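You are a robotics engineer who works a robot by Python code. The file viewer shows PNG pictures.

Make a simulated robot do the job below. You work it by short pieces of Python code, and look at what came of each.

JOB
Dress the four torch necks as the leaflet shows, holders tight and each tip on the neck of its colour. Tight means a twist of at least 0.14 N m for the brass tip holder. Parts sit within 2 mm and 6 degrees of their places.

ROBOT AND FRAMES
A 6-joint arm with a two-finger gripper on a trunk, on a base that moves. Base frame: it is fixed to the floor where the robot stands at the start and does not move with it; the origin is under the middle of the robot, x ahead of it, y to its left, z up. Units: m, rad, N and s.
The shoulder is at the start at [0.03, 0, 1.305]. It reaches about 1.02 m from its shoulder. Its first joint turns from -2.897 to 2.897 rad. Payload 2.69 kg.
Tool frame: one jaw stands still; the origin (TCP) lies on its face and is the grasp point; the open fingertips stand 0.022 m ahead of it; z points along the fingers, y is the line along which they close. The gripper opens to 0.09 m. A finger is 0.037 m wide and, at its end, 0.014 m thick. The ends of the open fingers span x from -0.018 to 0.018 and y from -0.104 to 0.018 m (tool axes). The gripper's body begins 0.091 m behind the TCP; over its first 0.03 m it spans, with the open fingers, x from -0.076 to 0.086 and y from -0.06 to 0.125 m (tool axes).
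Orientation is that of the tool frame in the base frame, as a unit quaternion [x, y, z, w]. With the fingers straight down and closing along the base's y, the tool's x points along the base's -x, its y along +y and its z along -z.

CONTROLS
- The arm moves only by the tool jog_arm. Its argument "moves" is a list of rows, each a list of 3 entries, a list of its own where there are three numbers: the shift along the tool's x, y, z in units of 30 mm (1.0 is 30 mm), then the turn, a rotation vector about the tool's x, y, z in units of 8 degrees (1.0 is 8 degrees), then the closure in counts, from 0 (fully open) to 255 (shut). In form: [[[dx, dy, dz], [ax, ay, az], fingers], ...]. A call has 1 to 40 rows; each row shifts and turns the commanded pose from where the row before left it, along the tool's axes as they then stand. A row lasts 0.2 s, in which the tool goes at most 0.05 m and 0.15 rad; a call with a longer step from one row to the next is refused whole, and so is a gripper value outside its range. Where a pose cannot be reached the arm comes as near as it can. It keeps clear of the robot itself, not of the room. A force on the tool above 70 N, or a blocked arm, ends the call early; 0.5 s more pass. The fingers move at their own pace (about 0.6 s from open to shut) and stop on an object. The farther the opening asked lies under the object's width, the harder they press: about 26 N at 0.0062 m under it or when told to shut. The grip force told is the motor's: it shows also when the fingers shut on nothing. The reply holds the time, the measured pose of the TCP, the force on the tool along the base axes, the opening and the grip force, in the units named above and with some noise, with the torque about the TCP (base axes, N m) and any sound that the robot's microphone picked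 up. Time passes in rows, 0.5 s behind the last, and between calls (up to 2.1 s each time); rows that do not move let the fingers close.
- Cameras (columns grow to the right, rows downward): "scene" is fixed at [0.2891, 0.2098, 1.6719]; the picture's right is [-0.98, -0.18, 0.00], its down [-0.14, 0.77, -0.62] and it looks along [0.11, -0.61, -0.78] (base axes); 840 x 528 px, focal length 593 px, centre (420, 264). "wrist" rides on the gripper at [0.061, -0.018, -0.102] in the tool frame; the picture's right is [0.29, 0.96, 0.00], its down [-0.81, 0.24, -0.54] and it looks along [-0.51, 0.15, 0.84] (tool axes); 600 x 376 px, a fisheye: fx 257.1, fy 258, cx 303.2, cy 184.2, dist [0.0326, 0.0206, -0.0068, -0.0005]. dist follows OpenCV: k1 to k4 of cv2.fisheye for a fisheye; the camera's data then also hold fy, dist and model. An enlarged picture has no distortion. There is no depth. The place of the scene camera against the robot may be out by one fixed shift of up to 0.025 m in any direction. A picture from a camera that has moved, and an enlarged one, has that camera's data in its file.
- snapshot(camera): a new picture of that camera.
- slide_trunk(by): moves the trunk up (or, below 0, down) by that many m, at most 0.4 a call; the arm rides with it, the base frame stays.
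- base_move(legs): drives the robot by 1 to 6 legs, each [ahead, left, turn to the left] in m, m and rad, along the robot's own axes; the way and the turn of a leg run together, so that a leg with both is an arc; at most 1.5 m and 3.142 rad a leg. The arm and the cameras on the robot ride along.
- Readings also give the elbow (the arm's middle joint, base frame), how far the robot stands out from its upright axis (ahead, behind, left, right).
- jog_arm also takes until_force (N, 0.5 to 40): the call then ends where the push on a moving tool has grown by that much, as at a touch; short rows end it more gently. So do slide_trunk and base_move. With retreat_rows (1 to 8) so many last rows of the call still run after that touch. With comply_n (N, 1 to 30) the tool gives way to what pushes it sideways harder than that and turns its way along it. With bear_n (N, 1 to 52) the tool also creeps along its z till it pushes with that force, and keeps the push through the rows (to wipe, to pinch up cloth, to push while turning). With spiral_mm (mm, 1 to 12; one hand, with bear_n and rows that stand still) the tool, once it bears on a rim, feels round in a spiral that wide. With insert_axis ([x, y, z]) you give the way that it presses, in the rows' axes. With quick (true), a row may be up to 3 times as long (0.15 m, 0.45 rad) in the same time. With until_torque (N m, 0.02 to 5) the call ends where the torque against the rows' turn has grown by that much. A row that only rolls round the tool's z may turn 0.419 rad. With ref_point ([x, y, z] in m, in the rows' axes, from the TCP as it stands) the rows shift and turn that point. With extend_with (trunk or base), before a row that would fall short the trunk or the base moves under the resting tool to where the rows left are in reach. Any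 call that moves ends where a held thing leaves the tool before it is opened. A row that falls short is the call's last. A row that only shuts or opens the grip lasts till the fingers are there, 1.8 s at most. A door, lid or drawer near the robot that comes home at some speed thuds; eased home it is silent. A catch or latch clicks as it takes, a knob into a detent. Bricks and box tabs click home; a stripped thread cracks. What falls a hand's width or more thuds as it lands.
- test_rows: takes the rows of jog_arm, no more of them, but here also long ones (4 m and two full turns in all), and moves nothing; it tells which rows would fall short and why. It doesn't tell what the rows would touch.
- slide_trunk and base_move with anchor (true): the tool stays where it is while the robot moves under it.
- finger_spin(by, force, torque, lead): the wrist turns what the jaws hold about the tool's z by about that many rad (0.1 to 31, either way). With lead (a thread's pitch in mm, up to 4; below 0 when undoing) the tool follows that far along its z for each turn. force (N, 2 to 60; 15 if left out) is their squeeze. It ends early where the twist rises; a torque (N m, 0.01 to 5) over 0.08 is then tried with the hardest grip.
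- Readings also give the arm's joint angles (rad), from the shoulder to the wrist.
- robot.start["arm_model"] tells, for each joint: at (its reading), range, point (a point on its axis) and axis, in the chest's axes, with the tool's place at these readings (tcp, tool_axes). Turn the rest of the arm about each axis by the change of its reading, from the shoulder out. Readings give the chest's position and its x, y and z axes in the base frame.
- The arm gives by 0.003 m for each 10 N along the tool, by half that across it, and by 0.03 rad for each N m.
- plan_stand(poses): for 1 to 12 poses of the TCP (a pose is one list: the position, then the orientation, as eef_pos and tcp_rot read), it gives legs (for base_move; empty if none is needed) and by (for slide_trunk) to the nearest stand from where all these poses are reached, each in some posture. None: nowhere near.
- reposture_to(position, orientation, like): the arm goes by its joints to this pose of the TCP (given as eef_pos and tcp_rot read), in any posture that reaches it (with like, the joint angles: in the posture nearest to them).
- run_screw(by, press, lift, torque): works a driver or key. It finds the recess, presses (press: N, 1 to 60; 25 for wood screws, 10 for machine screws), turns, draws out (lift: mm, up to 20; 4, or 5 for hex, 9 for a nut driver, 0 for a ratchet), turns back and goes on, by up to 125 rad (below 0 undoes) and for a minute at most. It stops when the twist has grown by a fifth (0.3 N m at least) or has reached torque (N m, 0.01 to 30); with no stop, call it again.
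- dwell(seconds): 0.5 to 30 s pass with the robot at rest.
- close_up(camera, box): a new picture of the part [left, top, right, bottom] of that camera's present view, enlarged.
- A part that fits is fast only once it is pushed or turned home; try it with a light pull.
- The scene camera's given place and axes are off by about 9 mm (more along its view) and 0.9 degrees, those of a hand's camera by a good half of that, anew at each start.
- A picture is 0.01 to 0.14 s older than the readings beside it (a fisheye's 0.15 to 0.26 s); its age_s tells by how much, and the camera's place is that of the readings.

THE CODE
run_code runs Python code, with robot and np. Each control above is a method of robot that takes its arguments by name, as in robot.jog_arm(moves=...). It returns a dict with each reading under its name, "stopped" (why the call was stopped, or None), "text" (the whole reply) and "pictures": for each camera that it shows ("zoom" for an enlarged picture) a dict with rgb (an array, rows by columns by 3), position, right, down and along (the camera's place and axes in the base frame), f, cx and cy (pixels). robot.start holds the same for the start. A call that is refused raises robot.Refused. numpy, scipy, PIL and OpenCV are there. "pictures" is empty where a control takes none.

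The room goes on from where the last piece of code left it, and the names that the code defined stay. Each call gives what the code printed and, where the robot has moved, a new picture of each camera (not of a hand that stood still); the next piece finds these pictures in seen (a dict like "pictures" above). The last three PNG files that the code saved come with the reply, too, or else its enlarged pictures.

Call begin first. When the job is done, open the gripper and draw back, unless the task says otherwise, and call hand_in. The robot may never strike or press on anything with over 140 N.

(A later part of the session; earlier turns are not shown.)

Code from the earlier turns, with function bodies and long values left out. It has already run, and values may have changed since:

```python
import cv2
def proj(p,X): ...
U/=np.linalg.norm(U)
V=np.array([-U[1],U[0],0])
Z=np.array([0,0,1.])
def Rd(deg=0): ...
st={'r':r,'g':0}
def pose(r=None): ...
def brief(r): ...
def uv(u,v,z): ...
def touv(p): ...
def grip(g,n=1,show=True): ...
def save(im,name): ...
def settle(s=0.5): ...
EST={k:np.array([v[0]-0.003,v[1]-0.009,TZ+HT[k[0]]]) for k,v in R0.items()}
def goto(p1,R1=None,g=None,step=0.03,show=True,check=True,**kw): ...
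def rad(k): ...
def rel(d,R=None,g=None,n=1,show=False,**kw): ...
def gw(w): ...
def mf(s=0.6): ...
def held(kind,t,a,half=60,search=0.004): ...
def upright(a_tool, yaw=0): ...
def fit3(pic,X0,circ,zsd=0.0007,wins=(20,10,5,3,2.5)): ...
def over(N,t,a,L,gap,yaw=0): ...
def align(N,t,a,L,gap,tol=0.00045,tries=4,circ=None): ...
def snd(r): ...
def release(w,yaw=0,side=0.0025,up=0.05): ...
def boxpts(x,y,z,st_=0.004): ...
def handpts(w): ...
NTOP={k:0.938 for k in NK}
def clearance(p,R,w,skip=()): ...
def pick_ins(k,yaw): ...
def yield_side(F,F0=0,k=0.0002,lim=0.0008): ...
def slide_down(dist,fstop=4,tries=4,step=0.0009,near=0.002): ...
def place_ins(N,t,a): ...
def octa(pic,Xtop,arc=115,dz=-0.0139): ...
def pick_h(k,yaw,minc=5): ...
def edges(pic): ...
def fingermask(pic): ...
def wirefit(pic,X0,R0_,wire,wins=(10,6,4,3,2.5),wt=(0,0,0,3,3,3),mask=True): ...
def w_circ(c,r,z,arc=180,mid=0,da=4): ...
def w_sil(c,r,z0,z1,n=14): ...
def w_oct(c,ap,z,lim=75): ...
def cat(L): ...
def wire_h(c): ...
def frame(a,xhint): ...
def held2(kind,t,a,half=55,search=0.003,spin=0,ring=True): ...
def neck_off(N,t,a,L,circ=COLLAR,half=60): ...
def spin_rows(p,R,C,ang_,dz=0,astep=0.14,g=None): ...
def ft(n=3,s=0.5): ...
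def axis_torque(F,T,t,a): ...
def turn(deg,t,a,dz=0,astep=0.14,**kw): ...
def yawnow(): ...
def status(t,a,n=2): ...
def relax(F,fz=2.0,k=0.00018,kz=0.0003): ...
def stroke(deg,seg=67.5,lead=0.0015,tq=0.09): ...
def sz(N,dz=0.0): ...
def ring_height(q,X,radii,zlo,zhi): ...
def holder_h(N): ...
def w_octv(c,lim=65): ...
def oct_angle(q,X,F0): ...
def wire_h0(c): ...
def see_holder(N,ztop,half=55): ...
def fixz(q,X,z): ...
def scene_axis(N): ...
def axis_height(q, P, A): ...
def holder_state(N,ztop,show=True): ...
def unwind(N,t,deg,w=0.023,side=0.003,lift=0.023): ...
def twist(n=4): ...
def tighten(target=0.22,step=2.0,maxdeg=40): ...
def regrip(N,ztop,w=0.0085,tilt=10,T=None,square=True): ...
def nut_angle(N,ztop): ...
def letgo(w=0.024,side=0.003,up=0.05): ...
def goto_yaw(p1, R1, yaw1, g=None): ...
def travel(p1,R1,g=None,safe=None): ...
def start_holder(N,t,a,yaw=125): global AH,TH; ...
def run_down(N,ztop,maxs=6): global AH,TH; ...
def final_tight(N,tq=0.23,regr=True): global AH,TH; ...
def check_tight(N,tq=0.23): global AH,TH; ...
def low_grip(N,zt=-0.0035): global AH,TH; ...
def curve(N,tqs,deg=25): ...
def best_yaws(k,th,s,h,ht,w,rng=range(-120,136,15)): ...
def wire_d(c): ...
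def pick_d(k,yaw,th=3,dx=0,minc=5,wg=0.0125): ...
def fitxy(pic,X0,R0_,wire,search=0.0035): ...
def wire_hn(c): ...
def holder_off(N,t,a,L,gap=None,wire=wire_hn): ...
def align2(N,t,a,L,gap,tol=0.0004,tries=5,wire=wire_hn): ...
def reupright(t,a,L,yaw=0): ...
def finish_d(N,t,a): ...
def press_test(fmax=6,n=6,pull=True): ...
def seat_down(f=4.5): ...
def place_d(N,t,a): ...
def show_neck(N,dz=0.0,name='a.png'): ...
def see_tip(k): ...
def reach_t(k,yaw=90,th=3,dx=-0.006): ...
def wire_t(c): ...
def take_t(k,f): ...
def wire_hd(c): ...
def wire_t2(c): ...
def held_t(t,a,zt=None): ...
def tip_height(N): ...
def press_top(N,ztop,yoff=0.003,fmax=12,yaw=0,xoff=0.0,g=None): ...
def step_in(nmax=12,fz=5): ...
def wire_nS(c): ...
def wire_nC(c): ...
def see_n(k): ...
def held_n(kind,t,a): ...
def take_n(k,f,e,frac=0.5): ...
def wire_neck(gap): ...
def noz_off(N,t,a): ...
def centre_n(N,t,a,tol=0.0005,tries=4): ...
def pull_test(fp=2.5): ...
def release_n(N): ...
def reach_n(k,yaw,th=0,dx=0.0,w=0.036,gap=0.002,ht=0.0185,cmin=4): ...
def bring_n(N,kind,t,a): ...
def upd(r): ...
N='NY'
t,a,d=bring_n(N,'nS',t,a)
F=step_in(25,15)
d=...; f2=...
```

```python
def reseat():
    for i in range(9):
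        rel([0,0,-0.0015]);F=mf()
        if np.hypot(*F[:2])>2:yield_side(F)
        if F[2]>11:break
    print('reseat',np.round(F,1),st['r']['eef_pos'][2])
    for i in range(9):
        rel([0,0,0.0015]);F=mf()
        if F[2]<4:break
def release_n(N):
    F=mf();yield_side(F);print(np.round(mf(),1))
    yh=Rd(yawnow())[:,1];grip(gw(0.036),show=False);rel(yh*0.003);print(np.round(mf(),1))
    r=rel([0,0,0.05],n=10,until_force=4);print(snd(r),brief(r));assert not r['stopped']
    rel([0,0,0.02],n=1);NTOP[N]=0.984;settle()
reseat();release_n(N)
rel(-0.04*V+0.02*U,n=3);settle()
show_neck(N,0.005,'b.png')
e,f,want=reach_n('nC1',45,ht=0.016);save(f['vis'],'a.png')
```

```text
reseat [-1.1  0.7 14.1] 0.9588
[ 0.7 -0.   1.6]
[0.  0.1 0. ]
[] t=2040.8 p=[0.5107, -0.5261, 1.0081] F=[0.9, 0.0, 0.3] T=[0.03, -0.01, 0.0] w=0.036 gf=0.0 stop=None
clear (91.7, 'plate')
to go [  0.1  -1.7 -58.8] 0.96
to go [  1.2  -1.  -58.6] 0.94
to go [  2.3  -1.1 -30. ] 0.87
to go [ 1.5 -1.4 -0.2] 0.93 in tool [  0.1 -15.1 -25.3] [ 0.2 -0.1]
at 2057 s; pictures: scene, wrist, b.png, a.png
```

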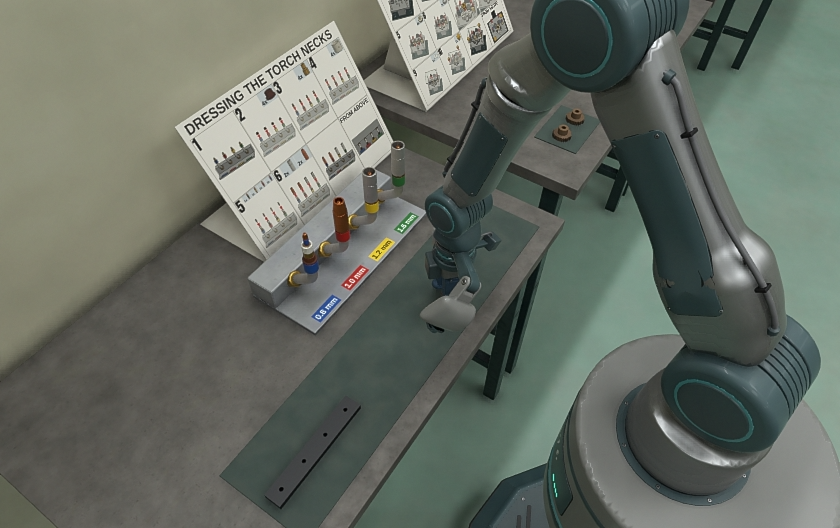

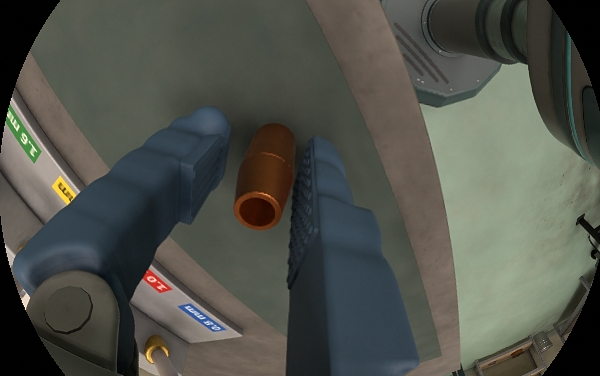

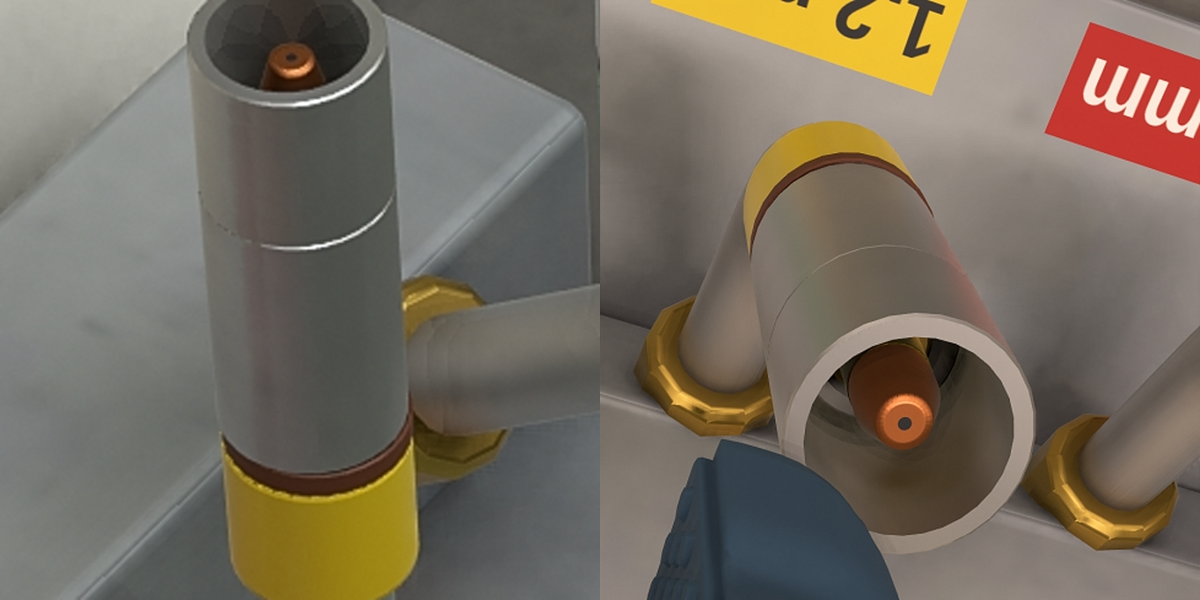

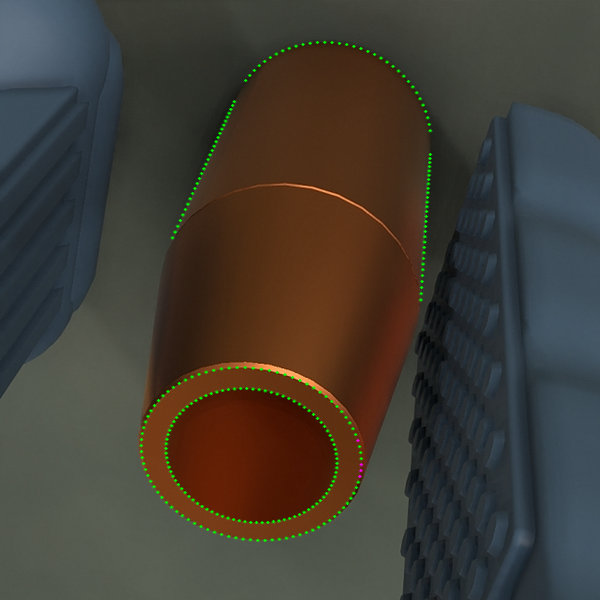

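```python
t,a,f=take_n('nC1',f,e,frac=0.9);assert f['inl']>0.6
N='NB';t,a,d=bring_n(N,'nC',t,a)
```

```text
t=2058.8 p=[0.3441, -0.4164, 0.8216] F=[1.7, 0.1, 0.2] T=[-0.01, 0.0, 0.0] w=0.0235 gf=25.9 stop=None
[0.85 0.29 0.42]
t=2061.5 p=[0.3437, -0.417, 0.8329] F=[0.5, -0.2, -0.7] T=[0.03, 0.02, -0.04] w=0.0235 gf=25.3 stop=None
held [  0.89 -11.6  -25.59] [-0.   0.2] world axis [-0.2 -0.1] 0.94
(16.2, 'NR')
held [  0.84 -11.6  -25.53] [-0.   0.1] world axis [ 0.2 -0.2] 0.93
 off [  0.94   0.49 -39.34] 0.74
 off [  0.19   0.18 -40.08] 0.72
t=2073.8 p=[0.5855, -0.3745, 0.9959] F=[0.5, 0.1, -0.2] T=[0.0, -0.01, -0.02] w=0.0235 gf=25.6 stop=None
 off [-0.62 -1.37 -2.23] 0.64
 off [ 0.77 -0.62 -4.69] 0.65
 off [ 0.22  0.48 -5.17] 0.66
 off [ 0.74 -0.22 -4.07] 0.66
 off [-0.48 -0.7  -3.48] 0.68
at 2078 s; pictures: scene, wrist, a.png
```

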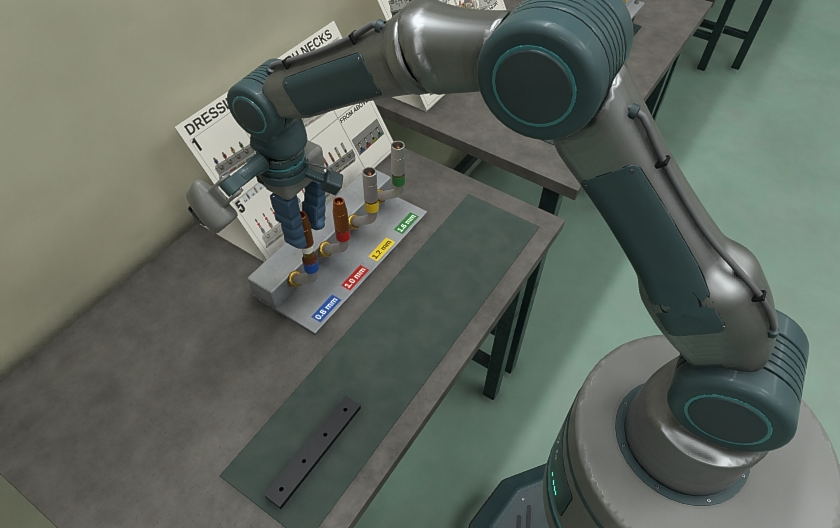

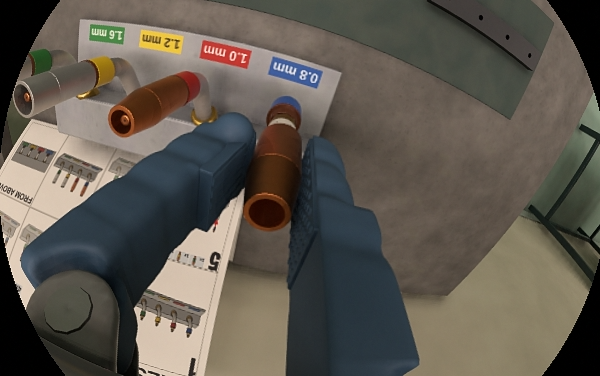

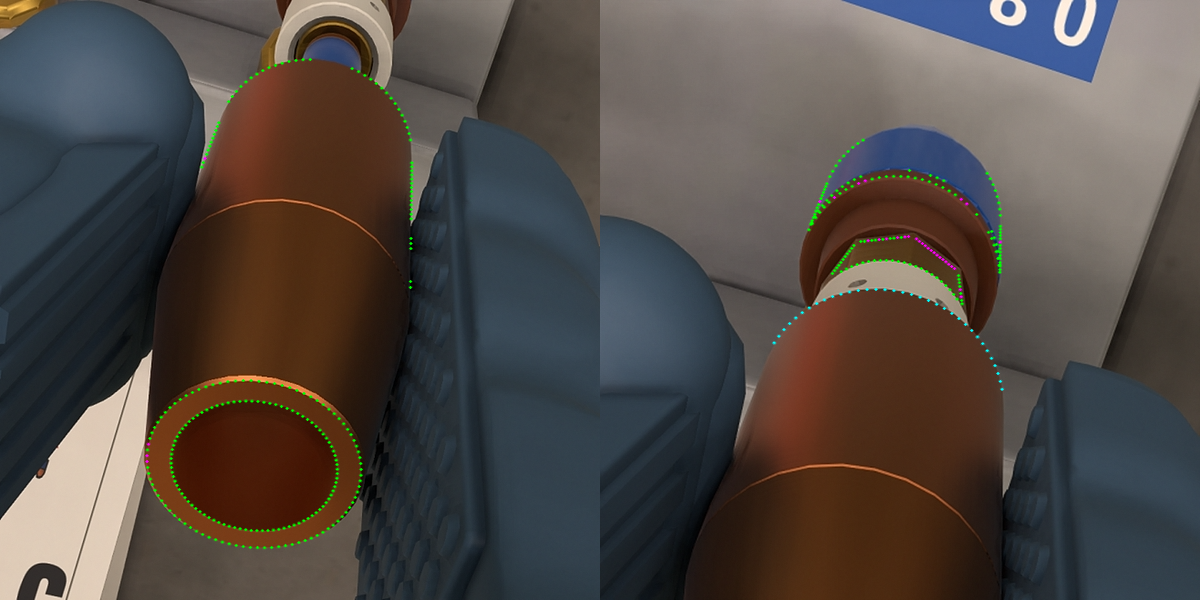

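```python
rel(-0.0002*U-0.0005*V)
r=rel([0,0,d[2]-0.020],n=28,until_force=3,show=True);F=mf();print(np.round(touv(F),1))
d,f2=noz_off(N,t,a);save(f2['vis'],'a.png')
```

```text
t=2084.5 p=[0.5852, -0.3769, 0.9747] F=[0.1, 0.2, -1.0] T=[0.03, -0.01, 0.02] w=0.0235 gf=25.7 stop=None
[ 0.3  0.4 -0.9]
 off [-0.73 -0.09 18.08] 0.87
at 2085 s; pictures: scene, wrist, a.png
```

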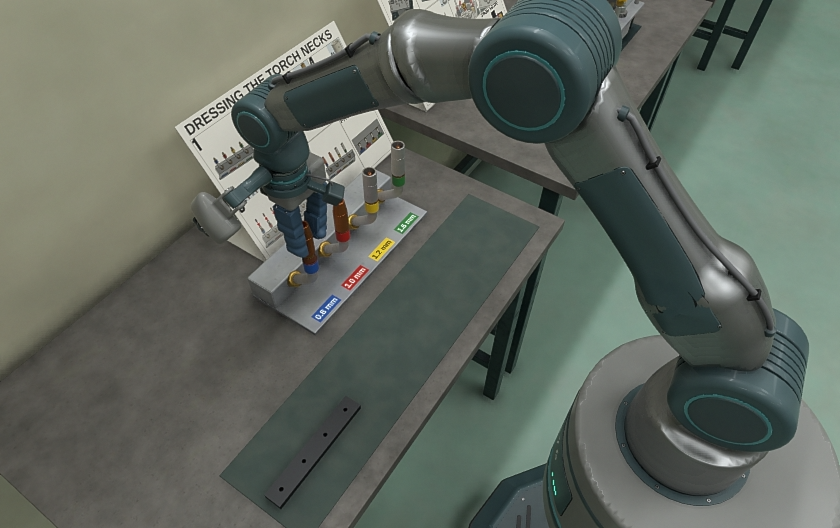

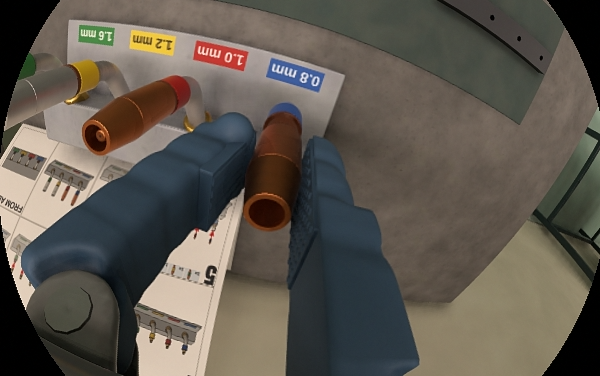

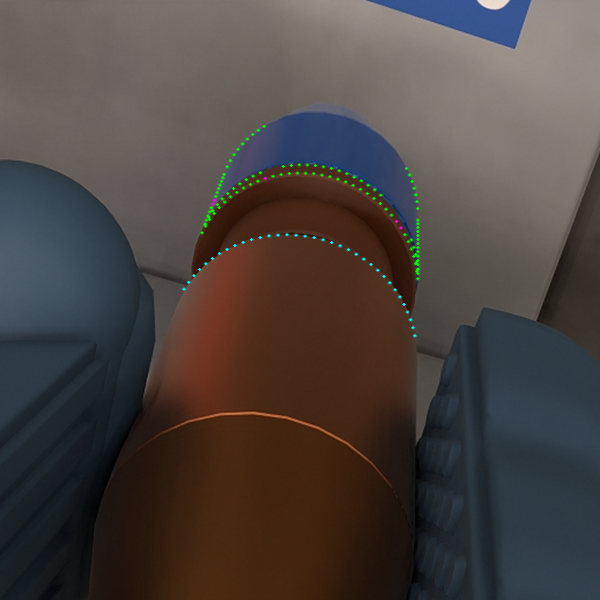

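```python
rel(-0.0004*U);grip(255,show=False)
F=step_in(28,15)
d,f2=noz_off(N,t,a)
if d[2]>0.034:
    z_seat=st['r']['eef_pos'][2];pull_test(3.0);d,f2=noz_off(N,t,a)
save(f2['vis'],'a.png')
```

```text
[-0.2  0.2 -0.9] 0.9733 []
   [ 0.2  0.1 -0.7] 0.9725 []
   [-2.1 -0.4  0. ] 0.9706 []
   [-0.8  0.1  0.1] 0.9704 []
   [-0.8  0.8  0.6] 0.9711 []
   [0.1 0.5 2.3] 0.9701 []
   [0.1 0.4 2.7] 0.9697 []
   [0.3 0.3 2. ] 0.9676 []
   [ 1.7 -1.1  1.8] 0.9666 []
   [ 0.5 -0.1  1.1] 0.9666 []
   [ 1.9 -1.   1.9] 0.9635 []
   [0.8 0.6 4.2] 0.9636 []
   [0.4 0.1 5.3] 0.9632 []
   [-0.1  0.1  5.7] 0.9631 []
   [-0.7  1.   7.7] 0.9628 []
   [-3.4  0.1  9.7] 0.9615 []
   [-0.8 -0.1 10.8] 0.9613 []
   [-0.5  0.2  8.3] 0.96 []
   << heard: snap
   [-1.4  1.7  7.9] 0.9596 []
   [-1.4 -0.3  8.3] 0.9569 []
   [-3.1 -1.3 11.3] 0.9568 []
   [ 1.5 -0.6 12.7] 0.9568 []
   [-2.4 -0.1 15.3] 0.9568 []
 off [ 0.21  0.45 34.68] 1.0
pull [ 0.6  0.7 -4.8] z 0.9569 seat z 0.9568
 off [ 0.33  0.4  34.07] 1.0
at 2121 s; pictures: scene, wrist, a.png
```

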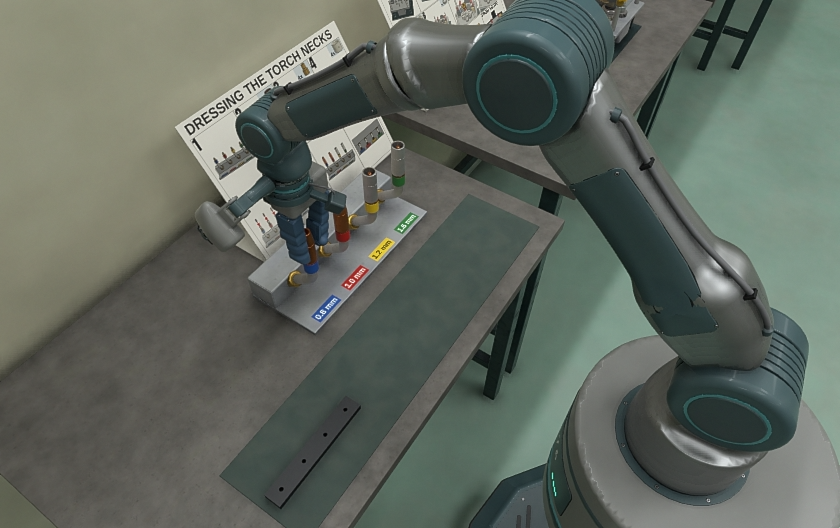

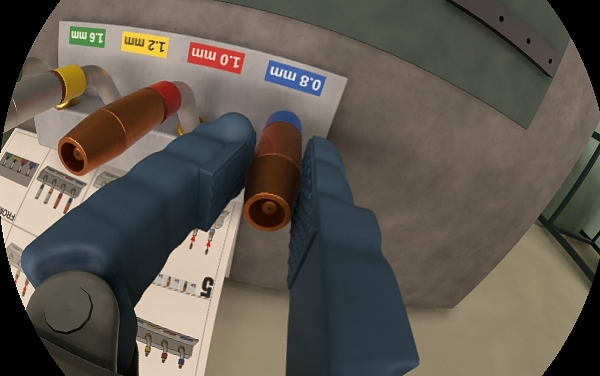

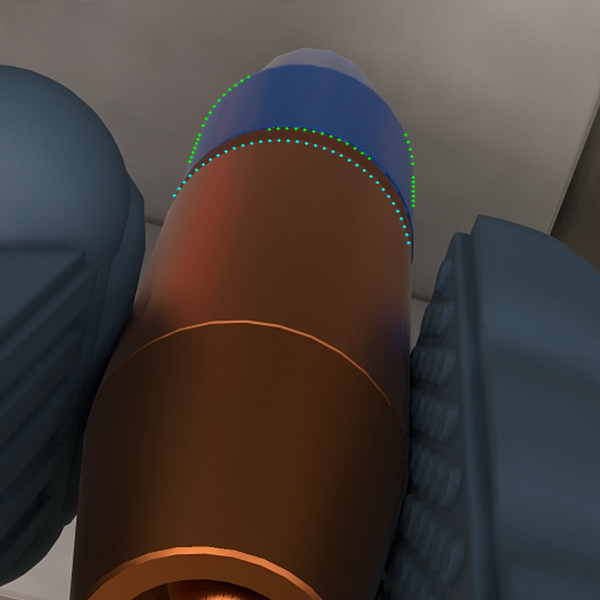

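```python
reseat();release_n(N)
goto([*pose()[0][:2],1.08],show=False)
travel(uv(0.56,-0.26,1.09),Rd(0),0);settle(1.0)
print(brief(st['r']))
w=robot.snapshot(camera='wrist')['pictures']['wrist']
travel(uv(0.50,-0.45,1.10),Rd(0),0);settle(1.0)
ims=[]
for k in ['NB','NR','NY','NG']:
    q=sz(k,0.002);u,v=proj(q,EST[k]+0.002*Z).astype(int)
    im=np.pad(q['rgb'],((100,100),(100,100),(0,0)))[v+100-200:v+100+200,u+100-100:u+100+100]
    ims.append(cv2.resize(im,None,fx=2,fy=2,interpolation=cv2.INTER_CUBIC))
save(np.hstack(ims),'a.png')
save(robot.close_up(camera='scene',box=[255,85,435,245])['pictures']['zoom']['rgb'],'b.png');save(w['rgb'],'c.png')
```

```text
reseat [ 0.2  1.8 14.4] 0.9568
[0.6 0.7 1.2]
[ 0.1  0.2 -0.1]
[] t=2136.5 p=[0.5846, -0.3749, 1.0075] F=[-0.3, 0.0, -0.3] T=[-0.02, -0.03, 0.0] w=0.0362 gf=0.0 stop=None
t=2142.3 p=[0.4112, -0.4602, 1.0907] F=[0.6, 0.7, -0.9] T=[0.0, 0.0, 0.0] w=0.0896 gf=0.0 stop=None
at 2146 s; pictures: scene, wrist, a.png, b.png, c.png
```

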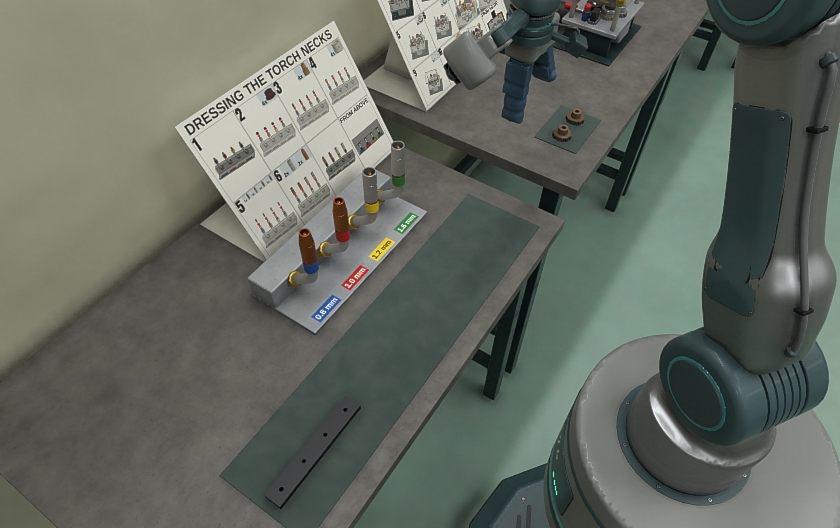

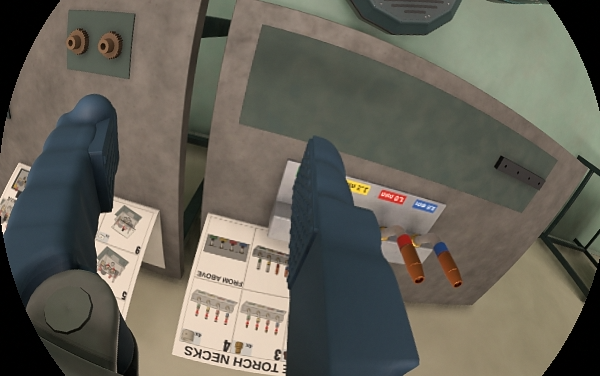

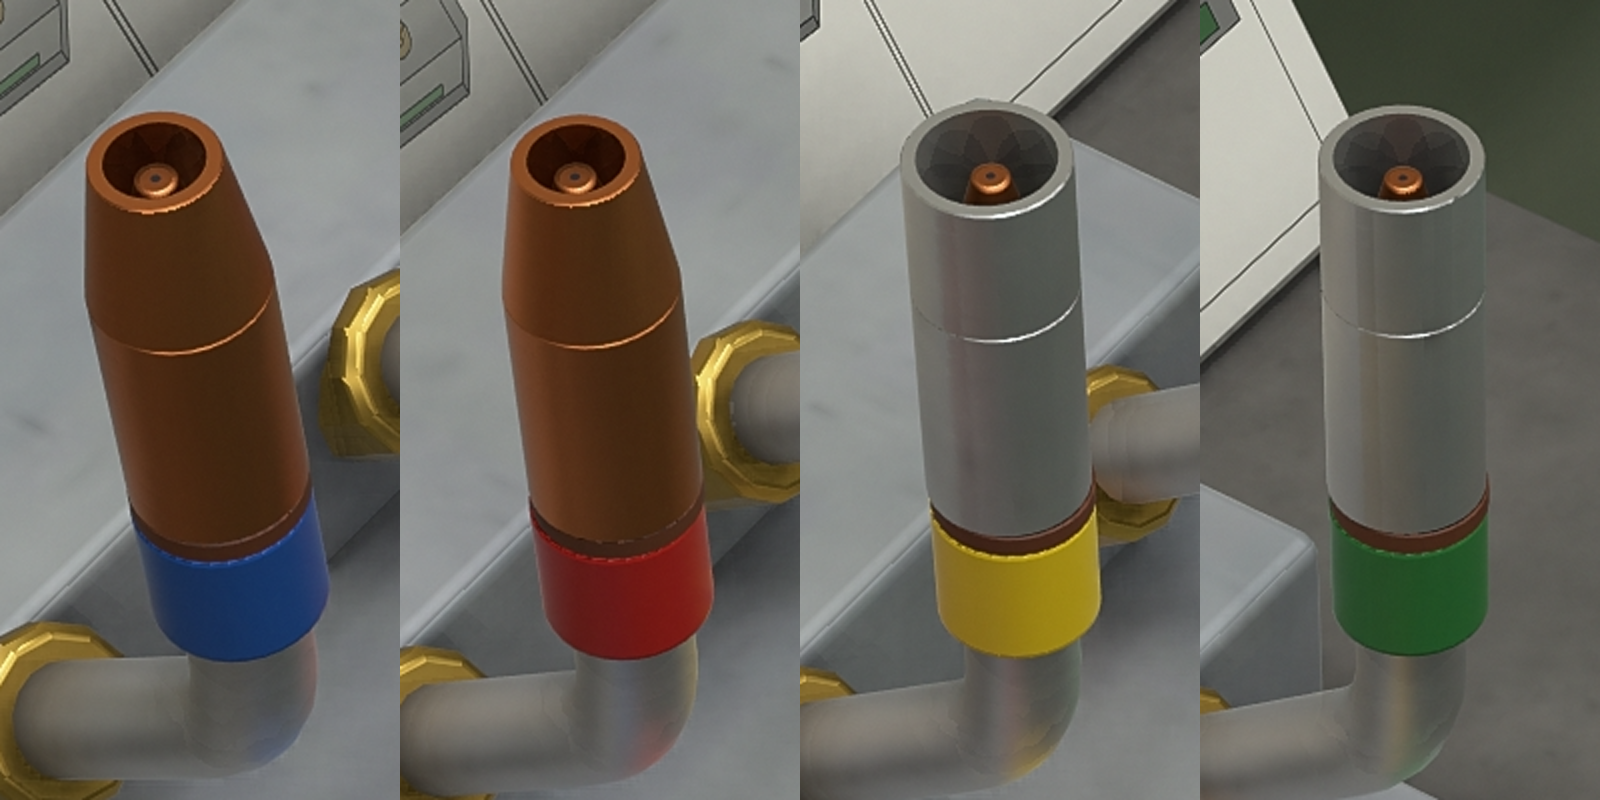

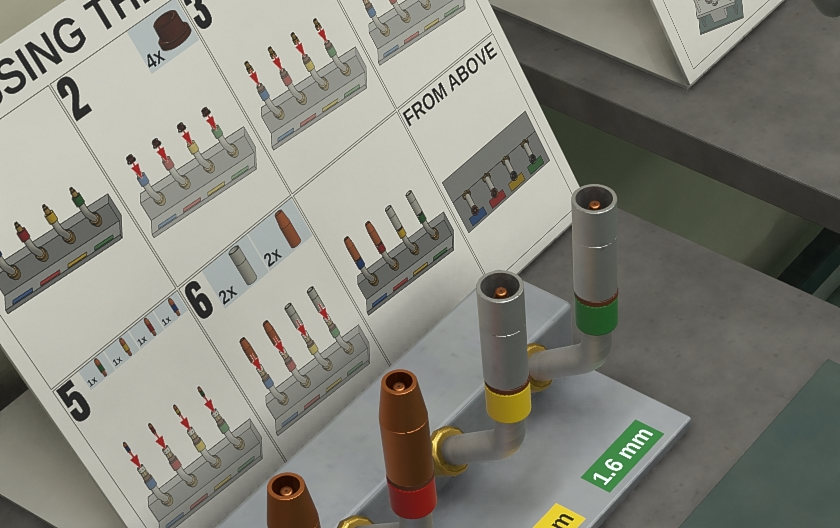

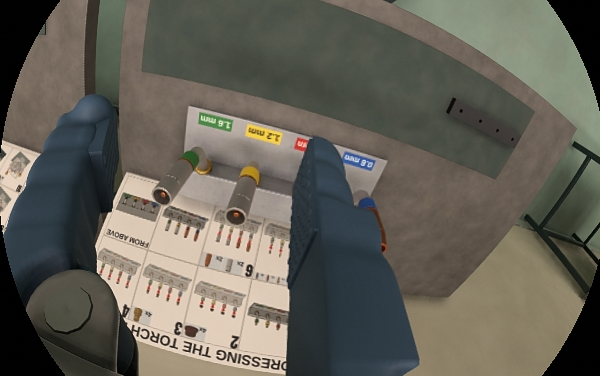

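Request:
hand_in()

```text
Handed in.
```

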